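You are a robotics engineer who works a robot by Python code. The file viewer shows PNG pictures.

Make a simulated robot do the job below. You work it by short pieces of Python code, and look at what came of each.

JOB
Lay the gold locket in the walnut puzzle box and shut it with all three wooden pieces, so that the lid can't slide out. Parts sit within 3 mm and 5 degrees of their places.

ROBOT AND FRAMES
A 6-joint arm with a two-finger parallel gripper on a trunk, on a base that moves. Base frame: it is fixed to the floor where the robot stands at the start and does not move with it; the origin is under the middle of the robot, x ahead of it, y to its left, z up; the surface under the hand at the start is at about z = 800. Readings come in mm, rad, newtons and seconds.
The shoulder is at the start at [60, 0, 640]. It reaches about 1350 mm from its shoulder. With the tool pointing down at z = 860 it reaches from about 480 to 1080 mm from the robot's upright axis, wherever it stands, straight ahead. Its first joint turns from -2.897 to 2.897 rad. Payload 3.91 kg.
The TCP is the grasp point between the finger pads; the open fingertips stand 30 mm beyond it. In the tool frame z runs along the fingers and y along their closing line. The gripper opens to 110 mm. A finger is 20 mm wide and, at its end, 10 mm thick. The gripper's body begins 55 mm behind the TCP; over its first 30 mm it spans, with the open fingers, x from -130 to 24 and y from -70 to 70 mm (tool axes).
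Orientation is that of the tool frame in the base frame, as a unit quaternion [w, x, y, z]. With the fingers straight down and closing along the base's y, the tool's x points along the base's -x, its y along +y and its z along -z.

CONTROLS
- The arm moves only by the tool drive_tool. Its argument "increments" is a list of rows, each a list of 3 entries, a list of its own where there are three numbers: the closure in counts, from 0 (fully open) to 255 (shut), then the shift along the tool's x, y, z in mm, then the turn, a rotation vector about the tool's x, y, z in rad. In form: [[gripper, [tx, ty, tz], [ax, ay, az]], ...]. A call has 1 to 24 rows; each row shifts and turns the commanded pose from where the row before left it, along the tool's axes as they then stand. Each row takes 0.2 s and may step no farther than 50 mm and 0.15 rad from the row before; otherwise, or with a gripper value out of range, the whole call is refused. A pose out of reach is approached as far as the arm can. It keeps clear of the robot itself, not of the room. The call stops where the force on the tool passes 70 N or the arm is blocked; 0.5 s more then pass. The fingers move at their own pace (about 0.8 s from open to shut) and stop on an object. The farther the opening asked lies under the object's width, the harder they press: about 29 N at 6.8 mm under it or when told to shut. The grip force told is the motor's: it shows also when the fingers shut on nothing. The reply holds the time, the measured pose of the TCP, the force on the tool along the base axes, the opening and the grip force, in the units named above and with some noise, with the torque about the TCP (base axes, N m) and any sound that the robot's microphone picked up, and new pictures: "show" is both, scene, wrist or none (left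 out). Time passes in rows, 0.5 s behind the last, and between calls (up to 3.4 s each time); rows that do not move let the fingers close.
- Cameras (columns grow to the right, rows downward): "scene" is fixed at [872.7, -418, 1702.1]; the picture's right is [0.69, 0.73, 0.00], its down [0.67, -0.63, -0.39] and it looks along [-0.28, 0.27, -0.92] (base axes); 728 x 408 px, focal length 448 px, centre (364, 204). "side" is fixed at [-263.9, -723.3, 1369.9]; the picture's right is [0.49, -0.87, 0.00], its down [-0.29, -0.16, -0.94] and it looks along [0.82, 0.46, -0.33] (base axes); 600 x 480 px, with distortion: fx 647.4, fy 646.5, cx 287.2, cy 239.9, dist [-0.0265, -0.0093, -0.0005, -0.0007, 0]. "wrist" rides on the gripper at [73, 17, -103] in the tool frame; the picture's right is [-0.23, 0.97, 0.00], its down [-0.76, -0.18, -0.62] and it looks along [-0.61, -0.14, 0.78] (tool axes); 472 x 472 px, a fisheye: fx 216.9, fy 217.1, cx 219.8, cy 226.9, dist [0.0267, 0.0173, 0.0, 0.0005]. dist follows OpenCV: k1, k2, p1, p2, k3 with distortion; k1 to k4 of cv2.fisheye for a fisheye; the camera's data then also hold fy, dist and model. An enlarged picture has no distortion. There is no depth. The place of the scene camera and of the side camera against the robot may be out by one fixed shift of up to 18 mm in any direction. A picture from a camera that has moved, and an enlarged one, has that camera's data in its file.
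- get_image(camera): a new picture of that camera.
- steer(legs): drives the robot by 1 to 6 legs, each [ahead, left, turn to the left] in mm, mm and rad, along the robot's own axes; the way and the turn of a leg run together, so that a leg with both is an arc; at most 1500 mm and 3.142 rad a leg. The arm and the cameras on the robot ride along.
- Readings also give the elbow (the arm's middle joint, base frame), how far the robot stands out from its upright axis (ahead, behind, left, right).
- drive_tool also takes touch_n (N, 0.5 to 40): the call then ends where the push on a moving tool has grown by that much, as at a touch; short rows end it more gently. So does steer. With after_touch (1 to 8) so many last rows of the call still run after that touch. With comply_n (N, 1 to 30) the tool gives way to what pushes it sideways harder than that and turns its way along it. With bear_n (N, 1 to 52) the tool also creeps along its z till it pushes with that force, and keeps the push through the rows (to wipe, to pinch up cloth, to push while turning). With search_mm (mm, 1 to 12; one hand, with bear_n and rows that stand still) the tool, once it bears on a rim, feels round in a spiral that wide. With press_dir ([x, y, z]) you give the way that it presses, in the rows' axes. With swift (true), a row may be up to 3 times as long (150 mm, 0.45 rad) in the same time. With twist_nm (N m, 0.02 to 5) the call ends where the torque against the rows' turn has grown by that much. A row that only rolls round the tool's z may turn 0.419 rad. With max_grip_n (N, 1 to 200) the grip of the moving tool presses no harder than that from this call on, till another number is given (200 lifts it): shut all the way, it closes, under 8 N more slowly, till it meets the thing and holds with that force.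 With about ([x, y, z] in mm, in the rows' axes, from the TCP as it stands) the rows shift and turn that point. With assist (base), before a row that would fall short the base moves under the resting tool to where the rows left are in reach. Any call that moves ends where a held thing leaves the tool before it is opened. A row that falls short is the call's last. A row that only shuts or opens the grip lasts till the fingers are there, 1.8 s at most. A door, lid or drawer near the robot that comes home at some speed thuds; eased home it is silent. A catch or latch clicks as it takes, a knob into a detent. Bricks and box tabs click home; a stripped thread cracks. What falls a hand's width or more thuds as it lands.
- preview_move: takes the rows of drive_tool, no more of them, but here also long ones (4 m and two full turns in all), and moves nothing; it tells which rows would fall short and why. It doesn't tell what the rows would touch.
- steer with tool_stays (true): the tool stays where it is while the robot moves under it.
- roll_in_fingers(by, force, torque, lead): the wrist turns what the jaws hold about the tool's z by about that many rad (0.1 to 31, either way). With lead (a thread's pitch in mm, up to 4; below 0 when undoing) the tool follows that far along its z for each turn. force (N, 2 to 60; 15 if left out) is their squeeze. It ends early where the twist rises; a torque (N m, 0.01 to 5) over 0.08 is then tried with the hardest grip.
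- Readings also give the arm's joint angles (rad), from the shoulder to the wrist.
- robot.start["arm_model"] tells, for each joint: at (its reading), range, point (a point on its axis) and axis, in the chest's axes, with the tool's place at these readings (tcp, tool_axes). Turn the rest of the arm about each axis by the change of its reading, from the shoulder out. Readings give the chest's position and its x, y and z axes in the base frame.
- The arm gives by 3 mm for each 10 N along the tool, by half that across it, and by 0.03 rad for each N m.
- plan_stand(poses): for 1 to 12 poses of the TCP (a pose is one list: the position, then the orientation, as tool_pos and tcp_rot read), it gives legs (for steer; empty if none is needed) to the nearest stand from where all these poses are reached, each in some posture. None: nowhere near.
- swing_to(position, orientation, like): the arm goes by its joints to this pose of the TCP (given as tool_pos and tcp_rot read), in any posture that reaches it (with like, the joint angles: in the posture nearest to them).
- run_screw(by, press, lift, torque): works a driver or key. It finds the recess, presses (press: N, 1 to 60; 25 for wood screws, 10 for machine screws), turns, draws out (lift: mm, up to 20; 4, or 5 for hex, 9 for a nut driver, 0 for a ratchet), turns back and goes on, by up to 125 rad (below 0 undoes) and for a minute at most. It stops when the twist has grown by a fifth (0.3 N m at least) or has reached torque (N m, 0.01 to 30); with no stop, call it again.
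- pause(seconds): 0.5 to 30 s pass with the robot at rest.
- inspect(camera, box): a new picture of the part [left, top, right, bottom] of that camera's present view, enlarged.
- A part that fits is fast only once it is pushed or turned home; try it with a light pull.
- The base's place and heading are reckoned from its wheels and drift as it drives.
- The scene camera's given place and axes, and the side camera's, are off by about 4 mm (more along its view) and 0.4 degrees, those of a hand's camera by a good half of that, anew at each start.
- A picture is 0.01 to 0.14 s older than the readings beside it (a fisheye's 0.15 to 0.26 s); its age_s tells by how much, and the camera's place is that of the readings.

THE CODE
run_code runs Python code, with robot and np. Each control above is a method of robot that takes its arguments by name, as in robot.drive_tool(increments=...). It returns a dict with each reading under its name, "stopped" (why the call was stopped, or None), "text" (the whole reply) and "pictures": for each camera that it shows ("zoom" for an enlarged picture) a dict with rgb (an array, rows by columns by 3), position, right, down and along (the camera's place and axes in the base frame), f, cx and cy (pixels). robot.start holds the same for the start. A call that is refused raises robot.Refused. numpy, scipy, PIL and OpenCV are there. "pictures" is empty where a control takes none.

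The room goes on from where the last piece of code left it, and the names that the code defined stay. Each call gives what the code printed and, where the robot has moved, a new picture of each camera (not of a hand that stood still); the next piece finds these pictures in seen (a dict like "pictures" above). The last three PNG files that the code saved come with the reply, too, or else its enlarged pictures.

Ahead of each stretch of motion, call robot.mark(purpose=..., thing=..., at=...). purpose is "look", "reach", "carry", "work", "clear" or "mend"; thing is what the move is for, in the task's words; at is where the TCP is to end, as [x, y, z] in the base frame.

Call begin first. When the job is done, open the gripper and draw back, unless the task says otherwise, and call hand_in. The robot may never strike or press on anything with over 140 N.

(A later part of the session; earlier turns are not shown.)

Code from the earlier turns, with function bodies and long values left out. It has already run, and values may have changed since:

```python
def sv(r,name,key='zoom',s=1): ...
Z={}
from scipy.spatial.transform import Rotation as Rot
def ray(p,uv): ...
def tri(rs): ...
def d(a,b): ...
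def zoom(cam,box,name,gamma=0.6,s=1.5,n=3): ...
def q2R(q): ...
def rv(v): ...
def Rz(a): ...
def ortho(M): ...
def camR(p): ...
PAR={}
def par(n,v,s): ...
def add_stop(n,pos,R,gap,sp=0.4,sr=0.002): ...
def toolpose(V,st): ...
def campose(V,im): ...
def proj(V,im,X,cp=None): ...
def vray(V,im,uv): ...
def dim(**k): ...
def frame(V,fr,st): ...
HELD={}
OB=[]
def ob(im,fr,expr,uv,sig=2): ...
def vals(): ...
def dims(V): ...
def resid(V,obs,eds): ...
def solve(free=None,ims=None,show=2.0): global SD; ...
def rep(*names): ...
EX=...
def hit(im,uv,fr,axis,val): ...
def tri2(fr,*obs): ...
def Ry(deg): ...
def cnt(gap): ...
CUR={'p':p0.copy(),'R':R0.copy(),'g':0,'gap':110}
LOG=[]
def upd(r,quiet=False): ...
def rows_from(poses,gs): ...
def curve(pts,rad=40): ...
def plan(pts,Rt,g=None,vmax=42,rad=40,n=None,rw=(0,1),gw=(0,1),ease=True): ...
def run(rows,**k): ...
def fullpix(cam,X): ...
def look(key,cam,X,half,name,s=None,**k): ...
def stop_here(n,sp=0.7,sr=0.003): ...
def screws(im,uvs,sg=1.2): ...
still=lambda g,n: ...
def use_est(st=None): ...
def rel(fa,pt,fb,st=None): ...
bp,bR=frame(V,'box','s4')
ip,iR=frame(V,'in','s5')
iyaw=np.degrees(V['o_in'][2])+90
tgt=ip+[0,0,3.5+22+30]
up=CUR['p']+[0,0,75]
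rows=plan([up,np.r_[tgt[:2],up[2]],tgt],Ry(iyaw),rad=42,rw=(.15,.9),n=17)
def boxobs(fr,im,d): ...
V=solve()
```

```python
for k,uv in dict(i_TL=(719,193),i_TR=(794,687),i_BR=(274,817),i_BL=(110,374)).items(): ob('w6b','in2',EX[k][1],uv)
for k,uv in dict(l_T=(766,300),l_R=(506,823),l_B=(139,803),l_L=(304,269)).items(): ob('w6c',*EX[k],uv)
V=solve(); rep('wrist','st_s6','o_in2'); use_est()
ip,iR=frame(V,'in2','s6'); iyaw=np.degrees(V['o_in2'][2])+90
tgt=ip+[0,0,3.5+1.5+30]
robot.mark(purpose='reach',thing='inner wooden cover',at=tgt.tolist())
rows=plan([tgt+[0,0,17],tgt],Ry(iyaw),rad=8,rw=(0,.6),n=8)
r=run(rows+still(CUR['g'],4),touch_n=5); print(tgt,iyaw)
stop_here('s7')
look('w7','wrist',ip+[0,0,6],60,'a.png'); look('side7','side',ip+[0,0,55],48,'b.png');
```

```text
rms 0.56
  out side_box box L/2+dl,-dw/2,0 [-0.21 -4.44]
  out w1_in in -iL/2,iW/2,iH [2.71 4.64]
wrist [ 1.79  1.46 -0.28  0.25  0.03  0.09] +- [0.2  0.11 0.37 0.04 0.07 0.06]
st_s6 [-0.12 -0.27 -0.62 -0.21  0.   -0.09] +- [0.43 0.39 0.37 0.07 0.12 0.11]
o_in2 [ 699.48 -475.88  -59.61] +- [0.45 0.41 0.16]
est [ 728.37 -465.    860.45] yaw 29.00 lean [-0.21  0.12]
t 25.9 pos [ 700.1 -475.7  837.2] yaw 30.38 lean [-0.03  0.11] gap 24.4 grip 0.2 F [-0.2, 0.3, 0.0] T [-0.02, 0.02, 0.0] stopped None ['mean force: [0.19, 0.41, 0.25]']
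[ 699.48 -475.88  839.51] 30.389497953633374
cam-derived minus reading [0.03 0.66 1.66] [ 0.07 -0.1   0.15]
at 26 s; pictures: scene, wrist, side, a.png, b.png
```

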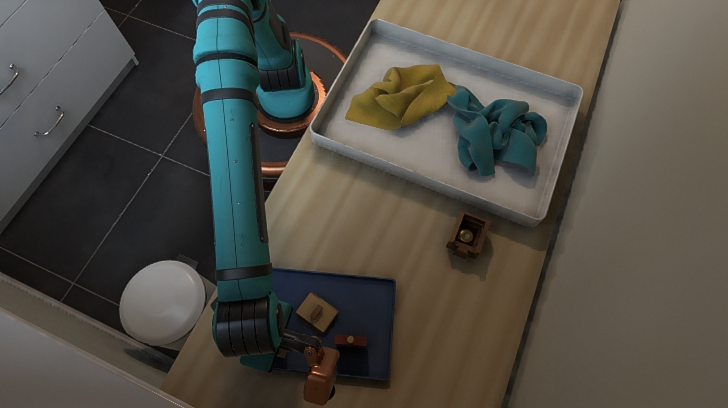

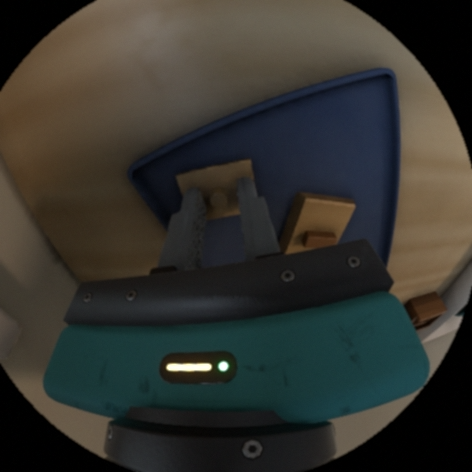

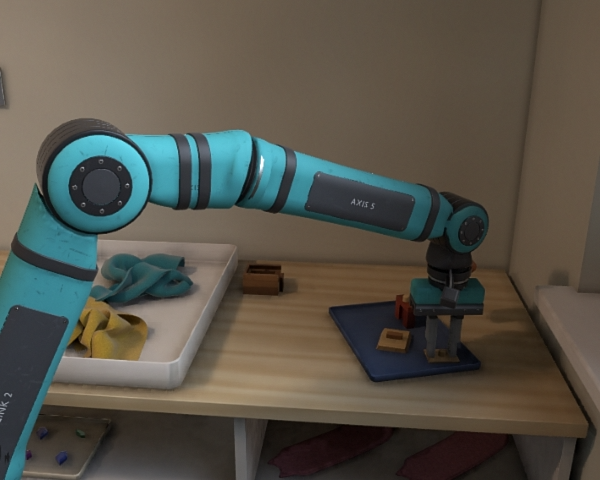

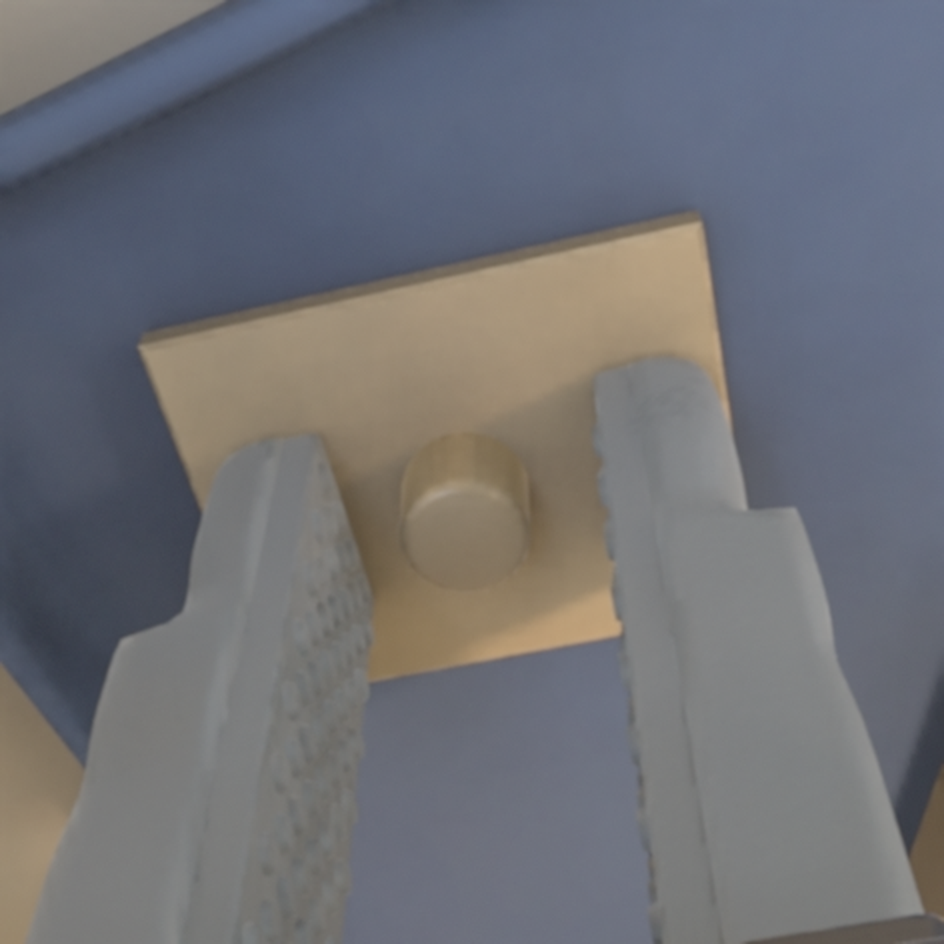

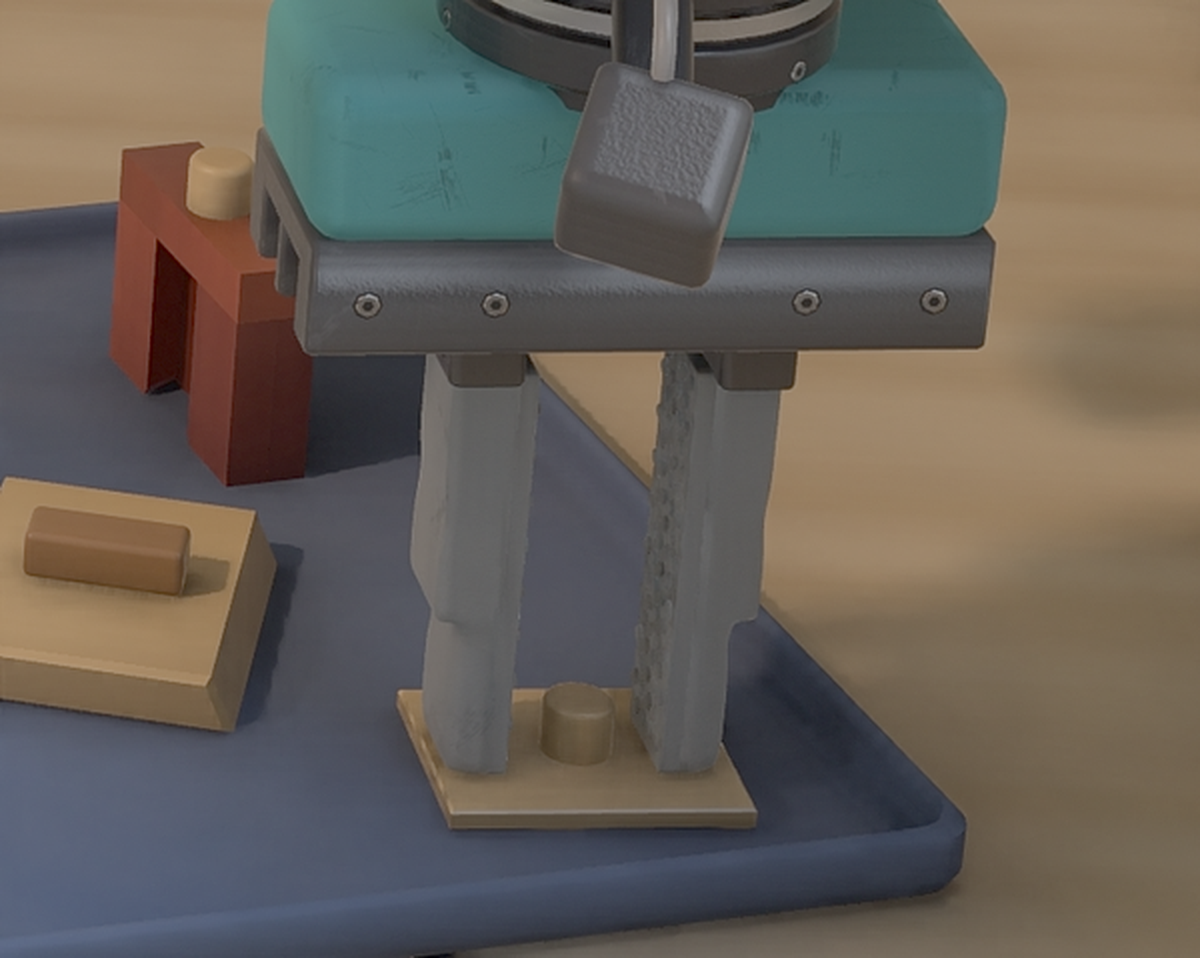

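```python
screws('side7',[(367.5,305),(495.5,304),(806.5,301.5),(934,300.5)])
for im,k,uv in [('w7','i_BL',(137,346)),('w7','i_TL',(703,220)),('side7','i_TL',(450,813)),('side7','i_BL',(756,811)),('side7','i_TR',(397,691))]: ob(im,'in2',EX[k][1],uv)
for im,ex,uv,sg in [('side7','px,g+py,pz',(506,772),2),('side7','px,-g-py,pz',(657,772),2)]: ob(im,'tool',ex,uv,sg)
V=solve(); use_est(); print(rel('tool',[0,0,30],'in2')[0]); pe,Re=CUR['p'].copy(),CUR['R'].copy()
r=run(still(255,2),max_grip_n=18)
assert 8<r['finger_gap']<14
CUR['p'],CUR['R']=pe,Re
bp,bR=frame(V,'box2','s7'); byaw=np.degrees(V['o_box2'][2])+90
tgt=bp+[0,0,43.2+6+4.5+30]
robot.mark(purpose='carry',thing='inner wooden cover',at=(bp+[0,0,52.5]).tolist())
rows=plan([CUR['p']+[0,0,75],tgt+[0,0,28],tgt],Ry(byaw),rad=45,rw=(.1,.9),n=18)
r=run(rows+still(255,5)); print(tgt,byaw)
stop_here('s8')
look('w8','wrist',bp+[0,0,38],68,'a.png',gamma=.5); look('side8','side',bp+[0,0,75],45,'b.png');look('sc8','scene',bp+[0,0,30],31,'c.png',s=2.4);
```

```text
rms 0.55
  out side_box box L/2+dl,-dw/2,0 [-0.21 -4.45]
  out w1_in in -iL/2,iW/2,iH [2.77 4.71]
est [ 699.75 -474.87  838.56] yaw 30.55 lean [0.07 0.19]
[-0.94  0.76  4.02]
t 27.5 pos [ 700.5 -474.3  839.2] yaw 30.38 lean [0. 0.] gap 10.8 grip 15.9 F [-0.1, 0.1, 0.5] T [0.02, 0.02, -0.04] stopped None ['mean force: [-0.27, -0.01, 0.42]']
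t 32.3 pos [799.8 -60.9 881.7] yaw 23.54 lean [-0.14  0.09] gap 10.8 grip 15.5 F [-0.2, 0.9, -0.1] T [0.01, 0.0, 0.0] stopped None ['mean force: [0.0, -0.35, -0.28]']
[801.96 -61.88 884.87] 23.37232881544179
cam-derived minus reading [0.69 0.33 1.73] [ 0.13 -0.12  0.17]
at 32 s; pictures: scene, wrist, side, a.png, b.png, c.png
```

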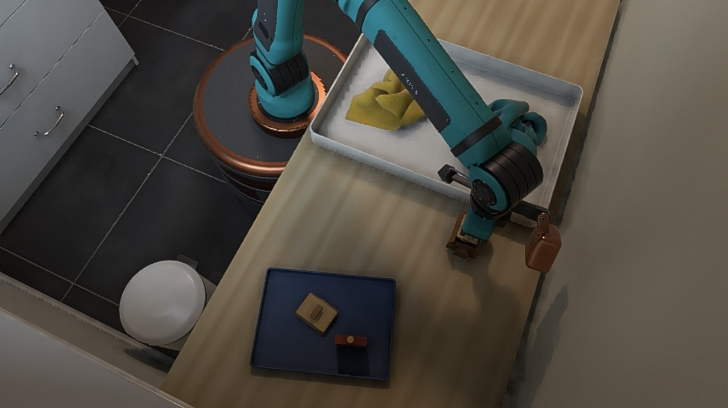

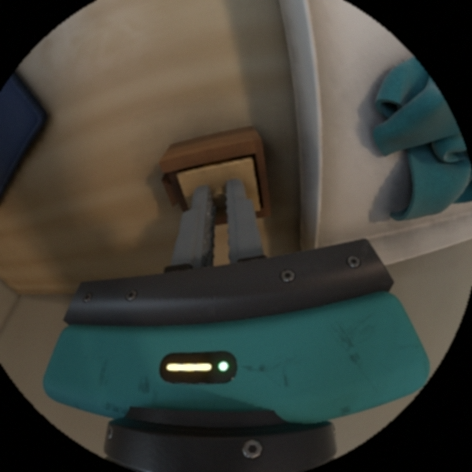

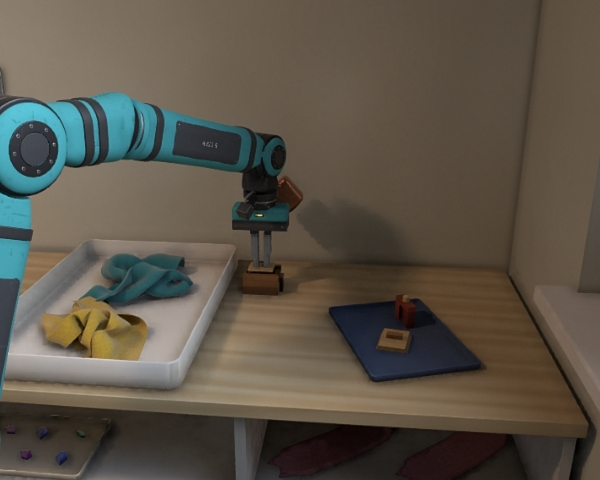

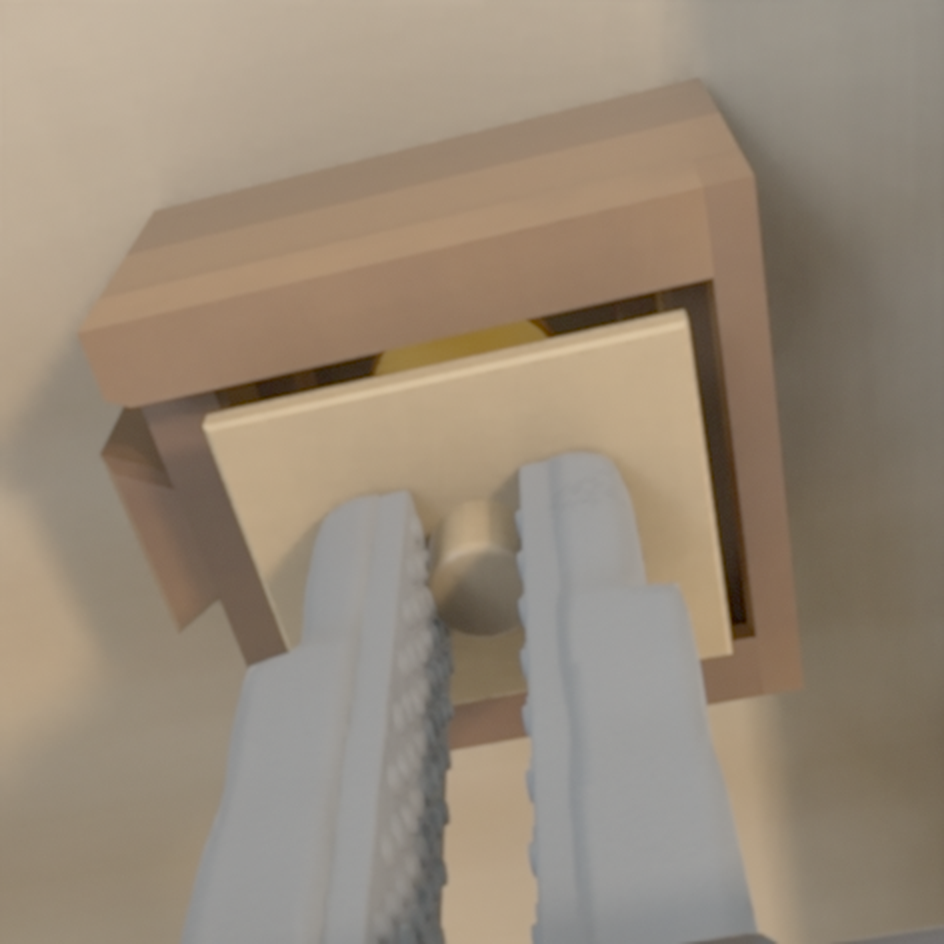

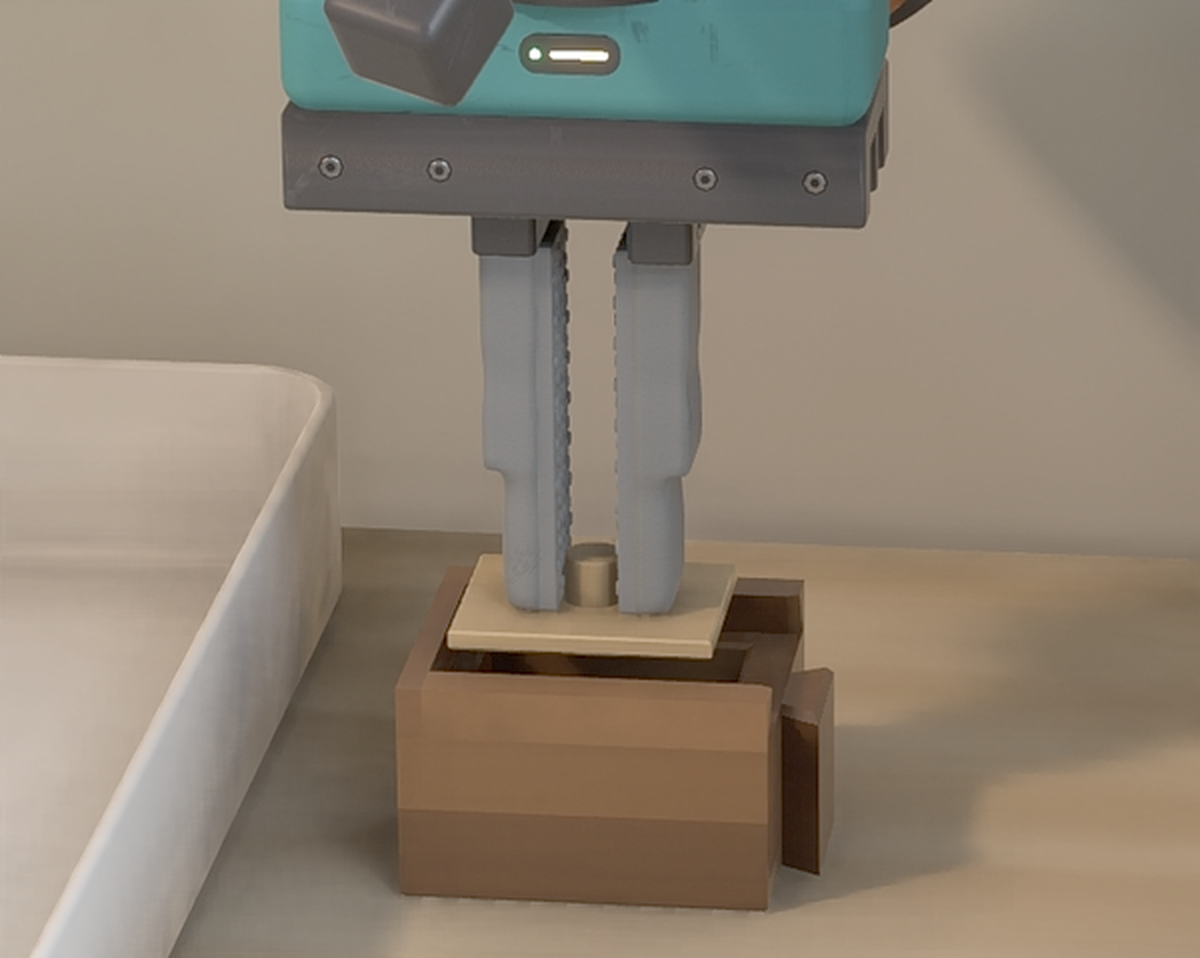

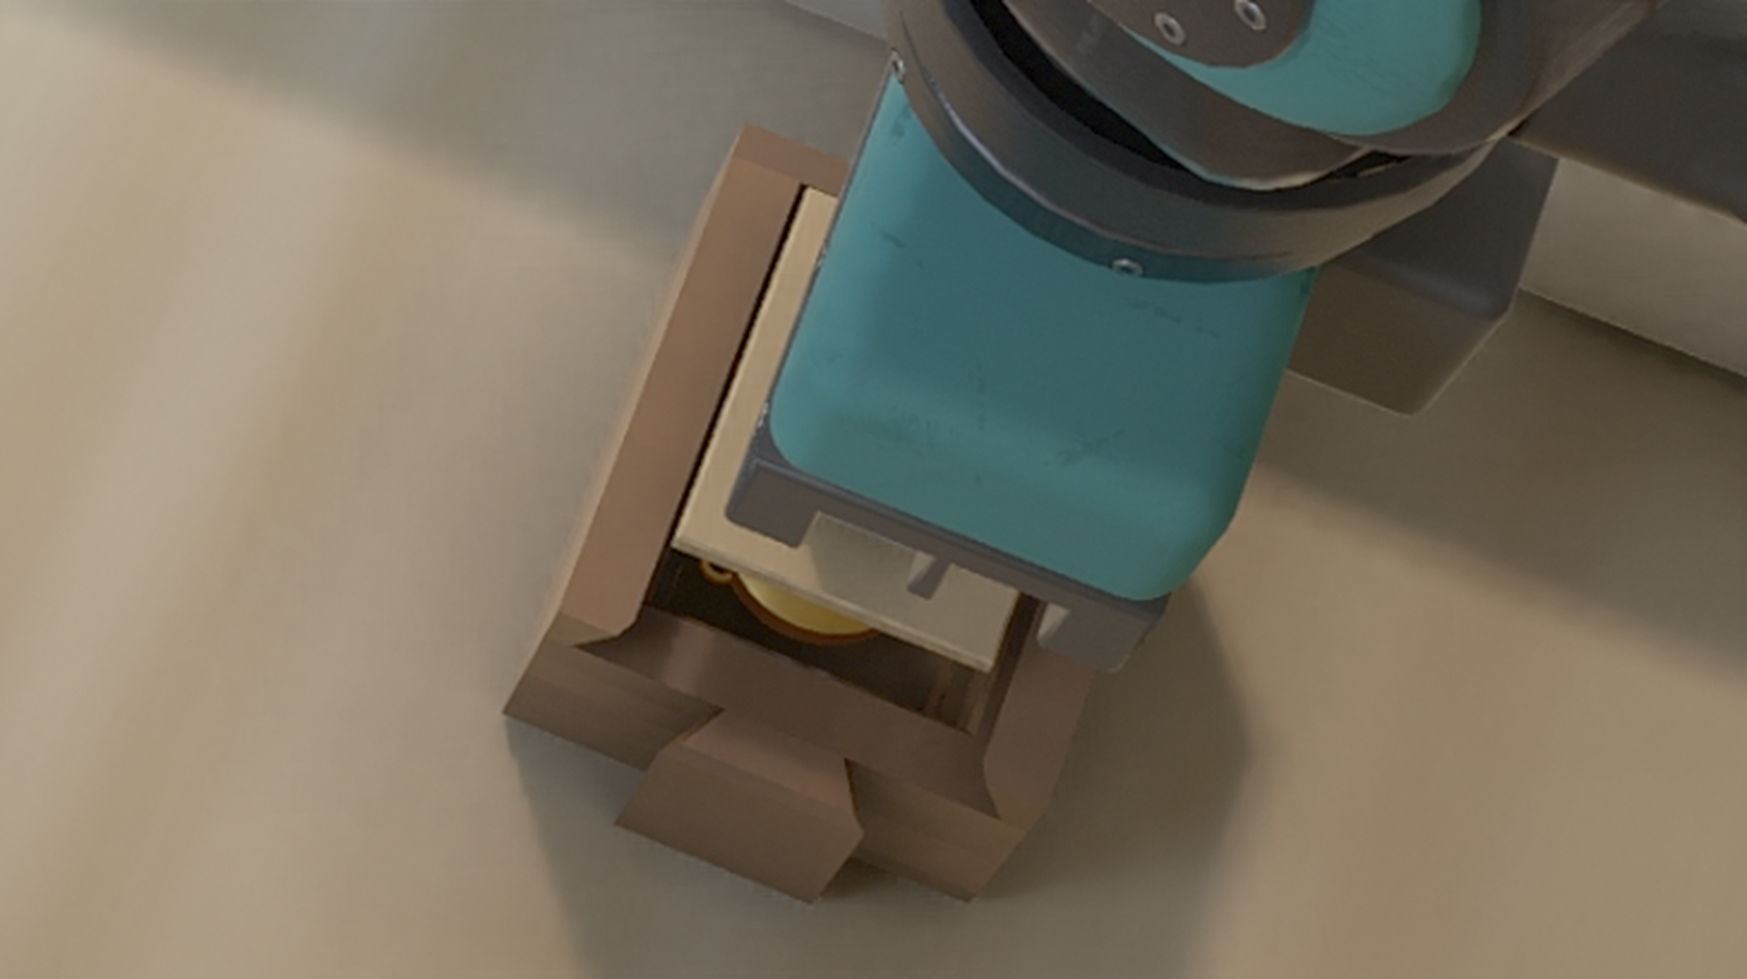

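```python
HB=np.array([[0,-1,0],[-1,0,0],[0,0,-1.]]).T
HELD['h_in']=HB; par('h_in',[0,0,34,0,0,0],[3,3,3,.05,.05,.1])
screws('side8',[(330,166.5),(439,170),(705,179),(815,183)])
boxobs('box2','w8',dict(FL=(79,333),BL=(754,175),BL0=(700,78),FL0=(155,212),iBL=(713,280),BR=(802,688),iBR=(754,636)))
boxobs('box2','side8',dict(BL=(396,687),FR=(804,581),FL0=(768,910),iBL=(431,671)))
boxobs('box2','sc8',dict(BL=(747,122),FL0=(503,712)))
for im,k,uv in [('w8','i_BL',(204,428)),('w8','i_TL',(688,317)),('w8','i_TR',(733,653)),('side8','i_TL',(448,632)),('side8','i_BL',(713,642)),('side8','i_TR',(481,555)),('side8','i_BR',(737,564)),('sc8','i_TL',(809,186)),('sc8','i_BL',(675,538)),('sc8','i_BR',(993,662))]: ob(im,'h_in',EX[k][1],uv)
V=solve(); rep('wrist','st_s8','h_in','o_box2'); use_est()
def showrel(fa,pt,fb):
    X,M=rel(fa,pt,fb); print(fa,'in',fb,X,'rot deg',np.degrees(Rot.from_matrix(M).as_rotvec())); return X,M
showrel('h_in',[0,0,0],'box2');
```

```text
rms 0.54
  out side_box box L/2+dl,-dw/2,0 [-0.01 -4.54]
  out w1_in in -iL/2,iW/2,iH [2.84 4.8 ]
wrist [ 1.77  1.45 -0.25  0.25  0.03  0.08] +- [0.19 0.11 0.36 0.04 0.06 0.06]
st_s8 [-0.07 -0.28 -0.46 -0.14 -0.02 -0.01] +- [0.3  0.26 0.29 0.09 0.12 0.11]
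h_in [ 0.63  0.02 34.03  0.23 -0.19  0.21] +- [0.2  0.12 0.45 0.41 0.46 0.21]
o_box2 [801.97 -61.84 -66.68] +- [0.3  0.27 0.1 ]
est [800.43 -60.85 882.97] yaw 23.70 lean [-0.    0.08]
h_in in box2 [-1.58 -1.64 47.7 ] rot deg [ 0.21 -0.16  0.17]
at 32 s; pictures: none, as the robot has not moved
```

```python
def tool_for(h,fb,pos,Rrel=np.eye(3)):
    V=vals(); bp,bR=frame(V,fb,CUR['st']); v=V[h]; Rt=bR@Rrel@(rv(v[3:])@HELD[h]).T
    return bp+bR@np.array(pos,float)-Rt@v[:3],Rt
a,Rt=tool_for('h_in','box2',[-.2,-.2,45.5]); tgt,_=tool_for('h_in','box2',[-.2,-.2,35.5])
rows=plan([a,tgt],Rt,rad=2,rw=(0,.4),n=6)
r=run(rows+still(255,4),touch_n=3); print(tgt)
stop_here('s9')
look('w9','wrist',bp+[0,0,36],72,'a.png',gamma=.5); look('side9','side',bp+[0,0,75],45,'b.png');look('sc9','scene',bp+[0,0,30],31,'c.png',s=2.4);
```

```text
t 35.1 pos [803.  -61.  868.4] yaw 22.96 lean [-0.4  -0.32] gap 10.8 grip 15.2 F [0.0, 0.1, 0.0] T [-0.01, 0.01, -0.01] stopped None ['mean force: [-0.39, -0.04, 0.03]']
[802.45 -61.58 870.77]
cam-derived minus reading [-2.03 -0.65  0.06] [ 0.1  -0.02  0.21]
at 35 s; pictures: scene, wrist, side, a.png, b.png, c.png
```

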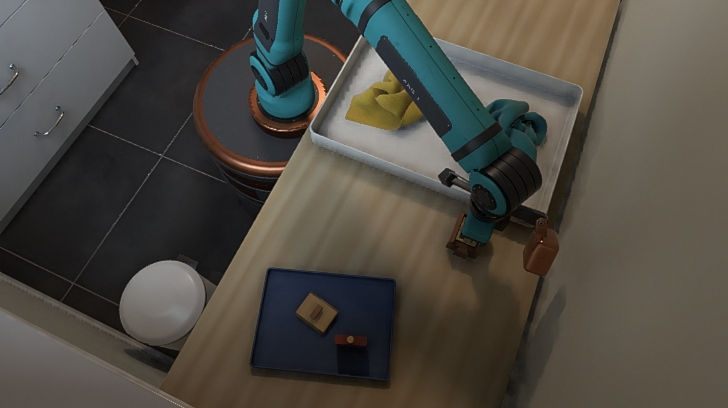

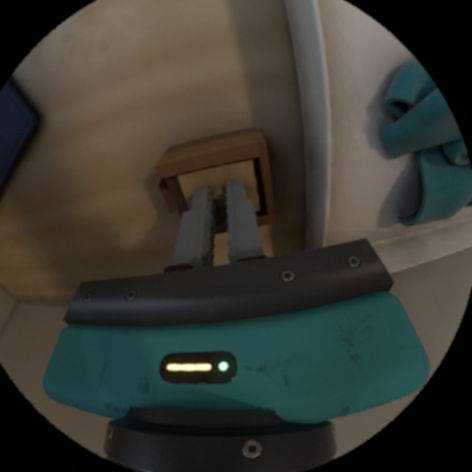

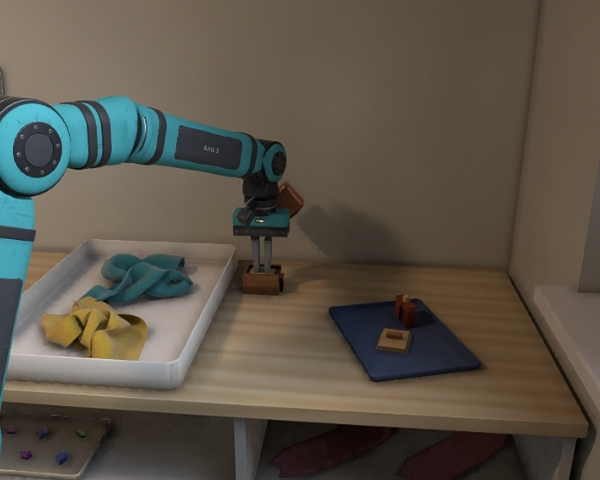

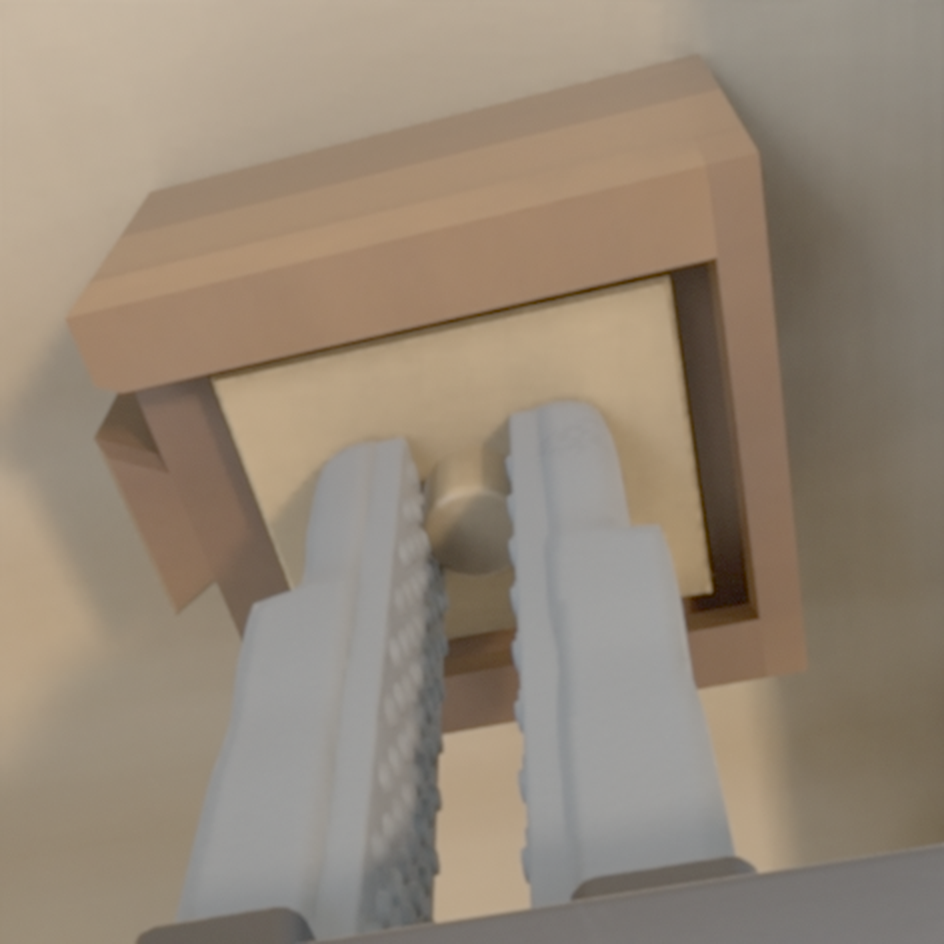

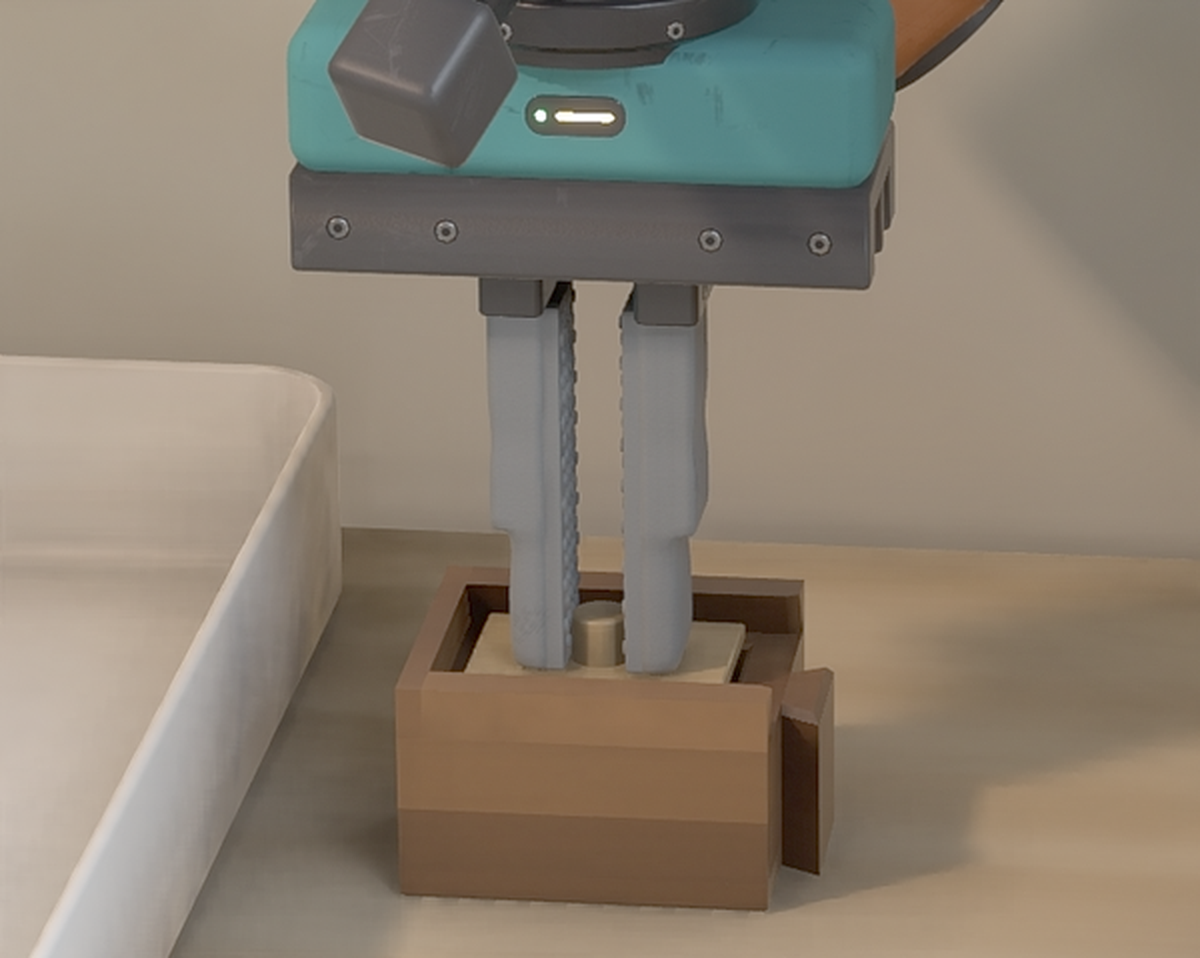

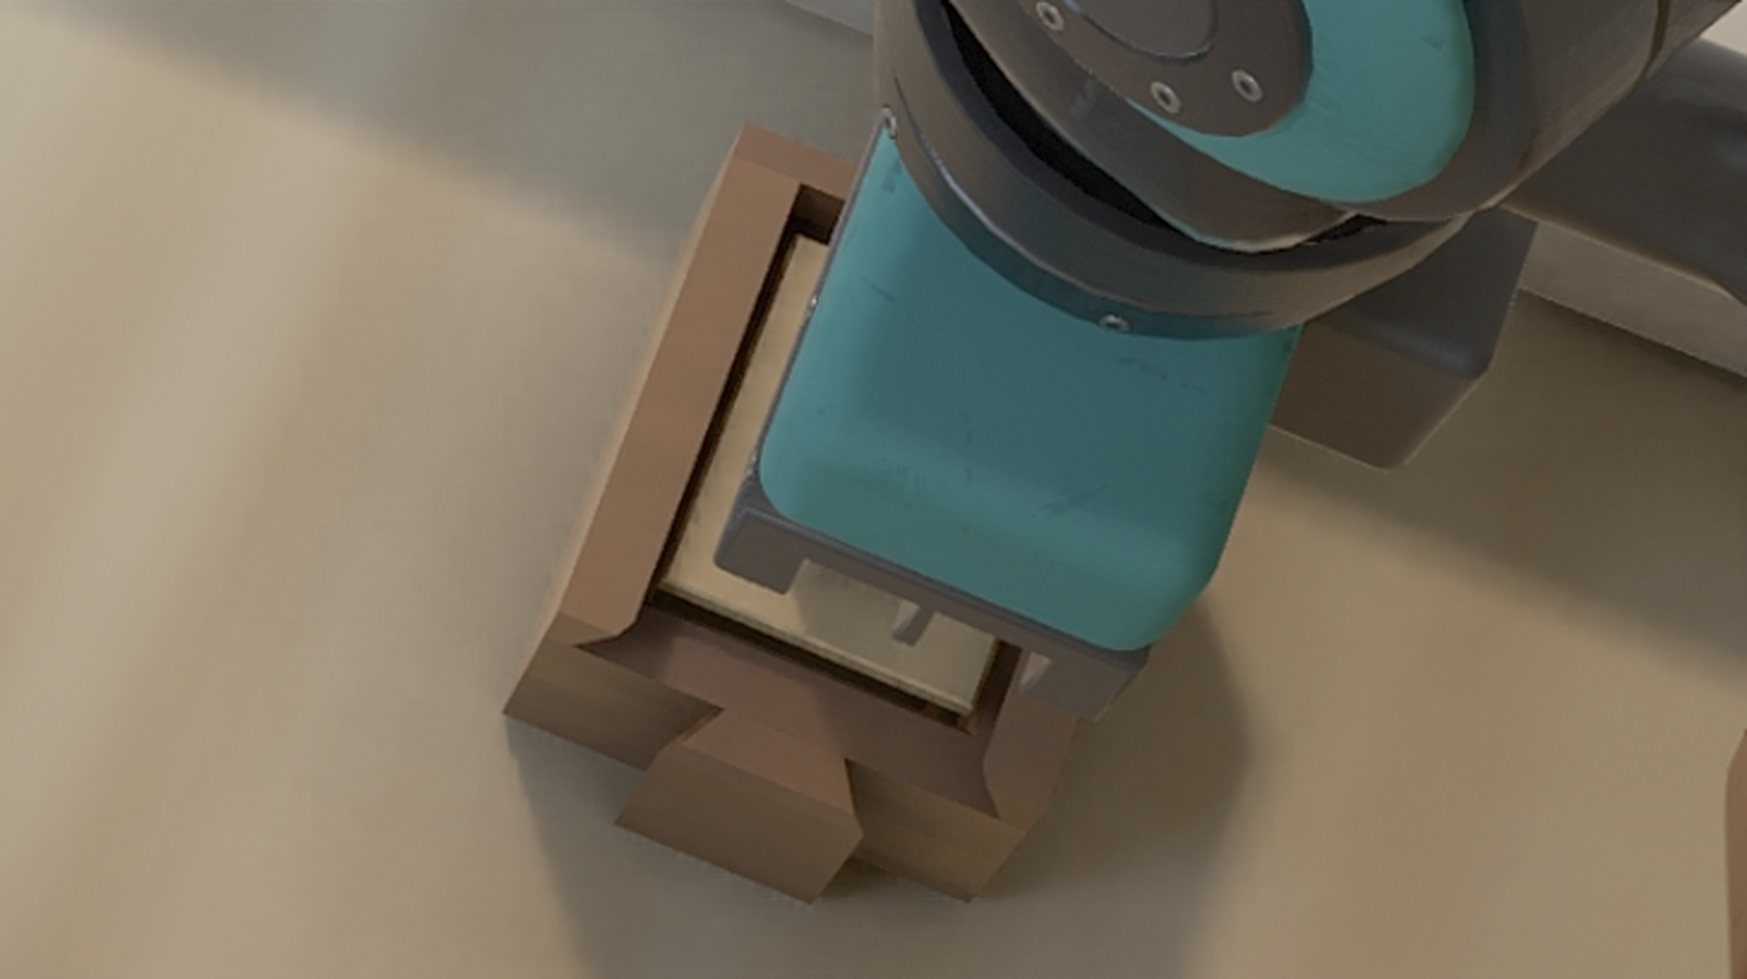

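```python
screws('side9',[(338,227.5),(445.5,231),(710,240),(819.5,243.5)])
boxobs('box2','w9',dict(FL=(66,320),BL=(759,154),BL0=(699,55),FL0=(151,192),iBL=(717,260),BR=(807,669),iBR=(759,617)))
for im,k,uv in [('w9','i_TR',(714,593)),('side9','i_TR',(489,614)),('side9','i_BR',(745,624)),('sc9','i_TL',(797,233)),('sc9','i_BL',(661,582)),('sc9','i_BR',(974,705))]: ob(im,'h_in',EX[k][1],uv)
V=solve(); rep('st_s9','h_in'); use_est()
X,M=showrel('h_in',[0,0,0],'box2')
assert np.abs(X[:2]).max()<1.5
a,_=tool_for('h_in','box2',[0,0,31],M); tgt,_=tool_for('h_in','box2',[0,0,17.3],M)
rows=plan([a,tgt],CUR['R'],rad=1,n=10,ease=False)
r=run(rows+still(255,2),touch_n=3); print(tgt)
stop_here('s10')
look('w10','wrist',bp+[0,0,36],78,'a.png',gamma=.5); look('side10','side',bp+[0,0,75],45,'b.png');
```

```text
rms 0.55
  out side_box box L/2+dl,-dw/2,0 [ 0.02 -4.56]
  out w1_in in -iL/2,iW/2,iH [2.83 4.78]
  out sc6 box2 L/2,W/2,0 [-4.08  1.93]
st_s9 [ 1.3   0.5   1.36 -0.03 -0.06 -0.03] +- [0.27 0.25 0.27 0.09 0.12 0.11]
h_in [ 0.73  0.03 34.   -0.01 -0.28  0.16] +- [0.18 0.1  0.43 0.34 0.39 0.17]
est [802.28 -61.16 869.82] yaw 23.14 lean [-0.33 -0.25]
h_in in box2 [-0.44 -0.14 34.71] rot deg [-0.12 -0.09 -0.35]
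t 37.7 pos [802.3 -62.5 854. ] yaw 22.96 lean [-0.4  -0.32] gap 10.8 grip 15.7 F [0.4, -0.9, 1.6] T [0.02, -0.02, -0.03] stopped None ['mean force: [0.39, 0.32, 1.41]']
[802.58 -61.51 852.41]
cam-derived minus reading [-1.   -0.07 -0.46] [0.16 0.01 0.34]
at 38 s; pictures: scene, wrist, side, a.png, b.png
```

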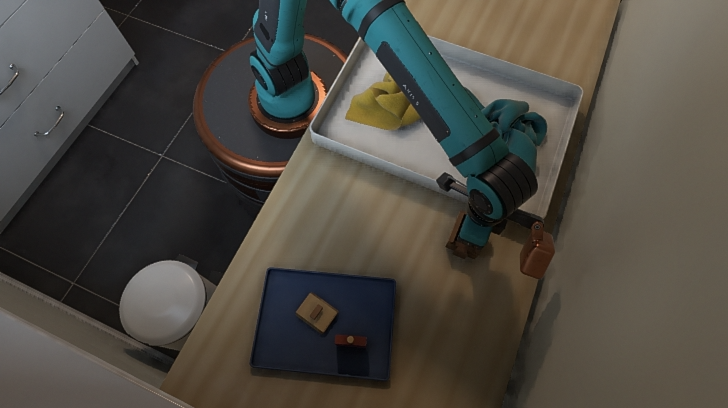

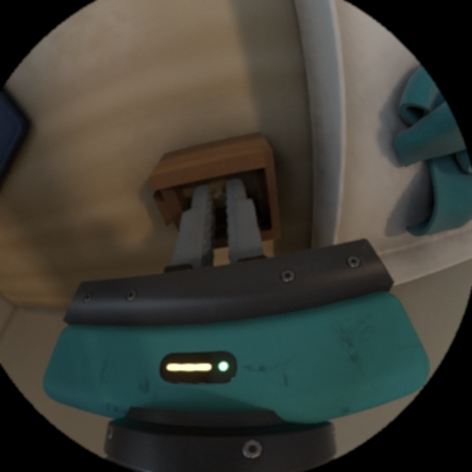

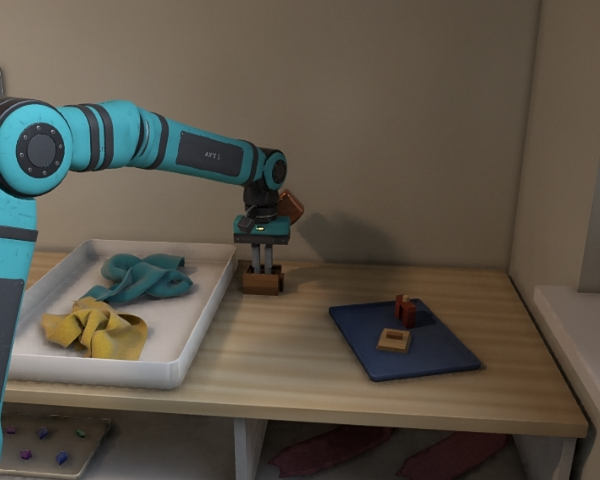

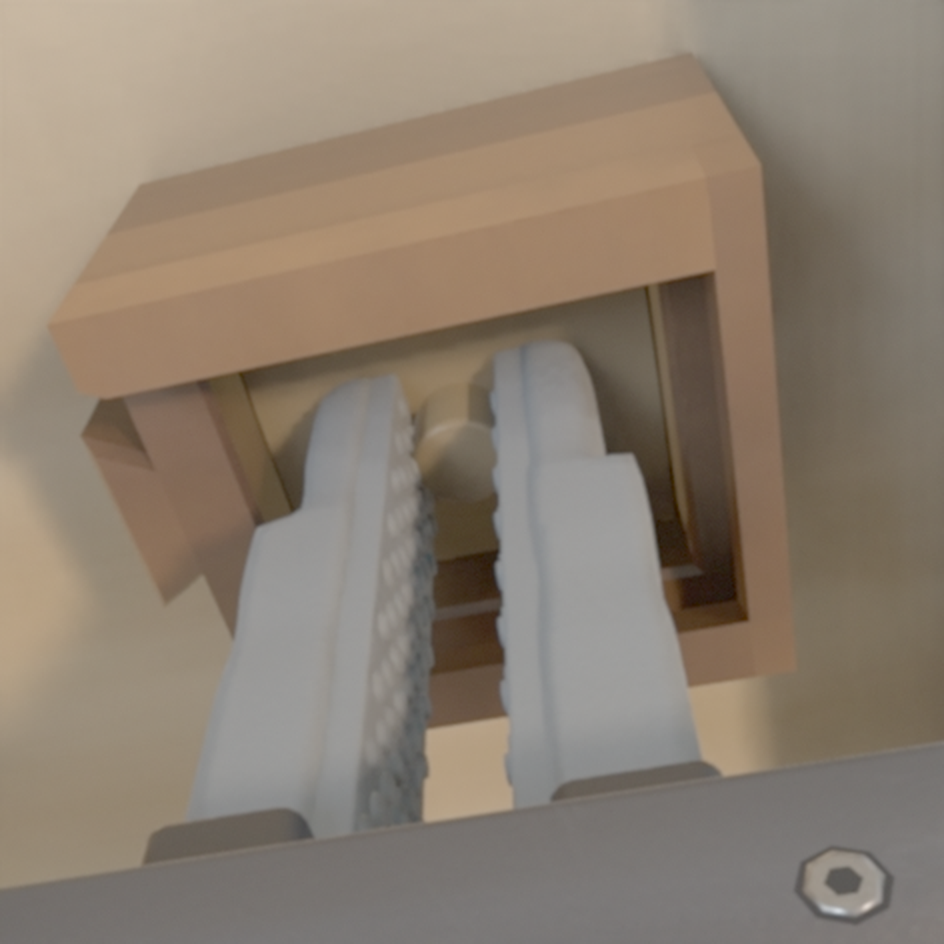

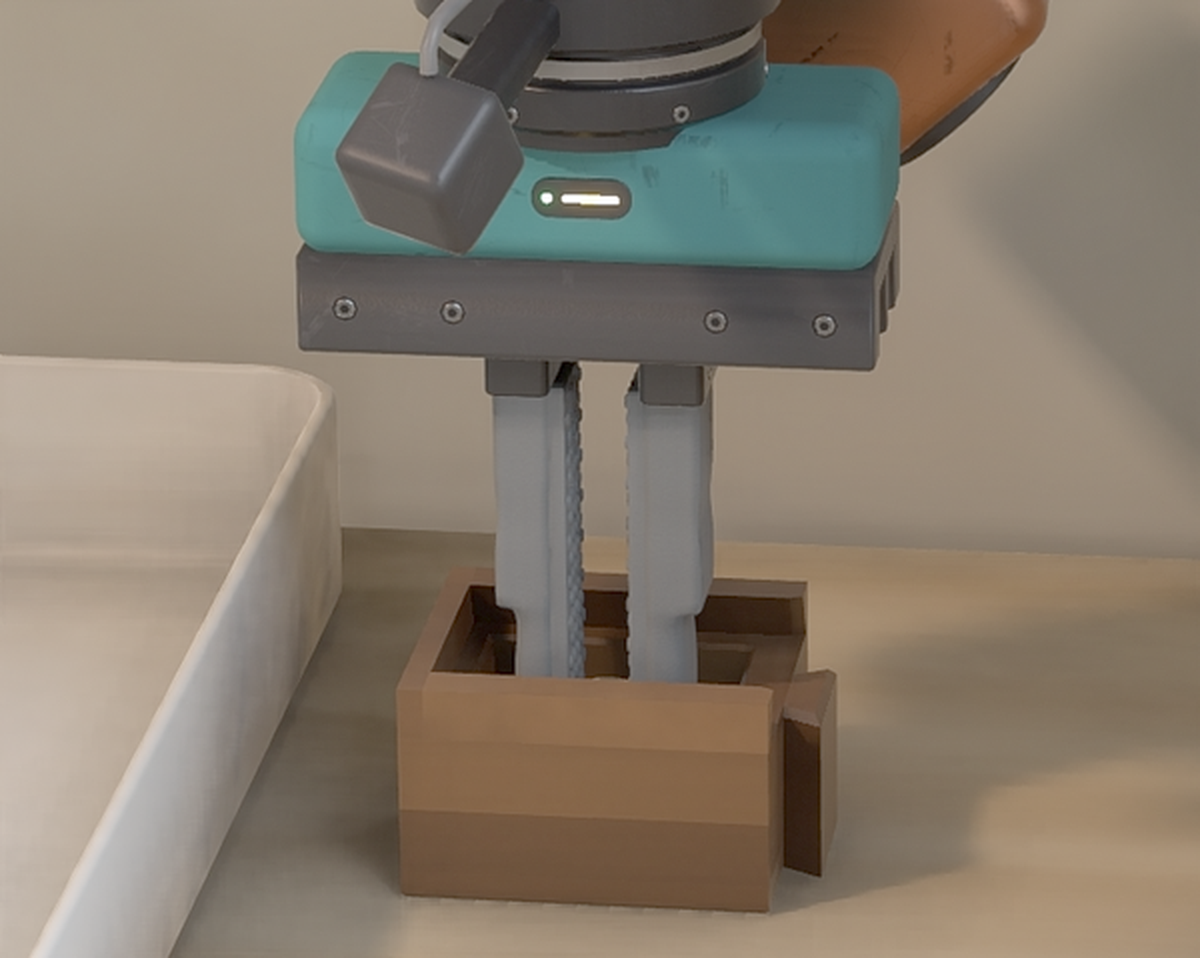

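```python
par('o_box3',PAR['o_box2'][0],[20,20,.3])
screws('side10',[(344,308),(452.5,312),(715.5,321),(824.5,325)])
boxobs('box3','w10',dict(FL=(48,327),BL=(762,163),BL0=(691,52),FL0=(140,185),iBL=(715,270),BR=(796,669),iBR=(748,620)))
boxobs('box3','side10',dict(BL=(397,688),FR=(807,582),FL0=(769,912),iBL=(432,672)))
V=solve(free=['st_s10','o_box3'],ims=['w10','side10']); rep('o_box3'); use_est()
X,M=showrel('h_in',[0,0,0],'box3'); assert X[2]<19.3
lp,lR=frame(V,'lid','s10'); lyaw=np.degrees(V['o_lid'][2])+90
pe,Re=CUR['p'].copy(),CUR['R'].copy()
robot.mark(purpose='clear',thing='inner wooden cover',at=pe.tolist())
r=run(still(cnt(20),1)); CUR['p'],CUR['R']=pe,Re
assert r['finger_gap']>16
tgt=lp+[0,0,9.85+20+30]; up=CUR['p']+[0,0,72]
robot.mark(purpose='reach',thing='sliding lid',at=(lp+[0,0,41]).tolist())
rows=plan([up,np.r_[tgt[:2],up[2]],tgt],Ry(lyaw),g=cnt(25),gw=(.3,.8),rad=42,rw=(.12,.93),n=19)
print(max(np.linalg.norm(x[2]) for x in rows),robot.preview_move(increments=rows)['text'])
r=run(rows+still(cnt(25),5)); print(tgt,lyaw)
stop_here('s11')
look('w11','wrist',lp+[0,0,12],70,'a.png'); look('side11','side',lp+[0,0,60],50,'b.png');look('sc11','scene',bp+[0,0,25],31,'c.png',s=2.4,gamma=.45,n=6);
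```

```text
rms 0.48
o_box3 [801.3  -62.58 -66.94] +- [0.31 0.23 0.18]
est [801.94 -62.24 853.77] yaw 23.27 lean [-0.42 -0.21]
h_in in box3 [-0.08 -0.3  18.67] rot deg [-0.19 -0.01  0.05]
t 38.3 pos [802.1 -62.8 853.2] yaw 22.96 lean [-0.43 -0.2 ] gap 19.7 grip 1.4 F [-1.5, 0.5, 3.4] T [0.01, -0.01, 0.03] stopped None ['mean force: [-0.45, 0.11, 2.79]']
0.12299260181002758 every row is in reach
t 43.2 pos [ 708.  -390.1  863. ] yaw -257.82 lean [-0.32 -0.03] gap 25.6 grip 0.1 F [0.4, 0.4, -0.3] T [0.03, 0.01, -0.02] stopped None ['mean force: [-0.02, -0.21, 0.03]']
[ 708.09 -388.74  864.3 ] 102.19627640896024
cam-derived minus reading [ 0.19 -1.18  2.47] [0.09 0.21 0.02]
at 43 s; pictures: scene, wrist, side, a.png, b.png, c.png
```

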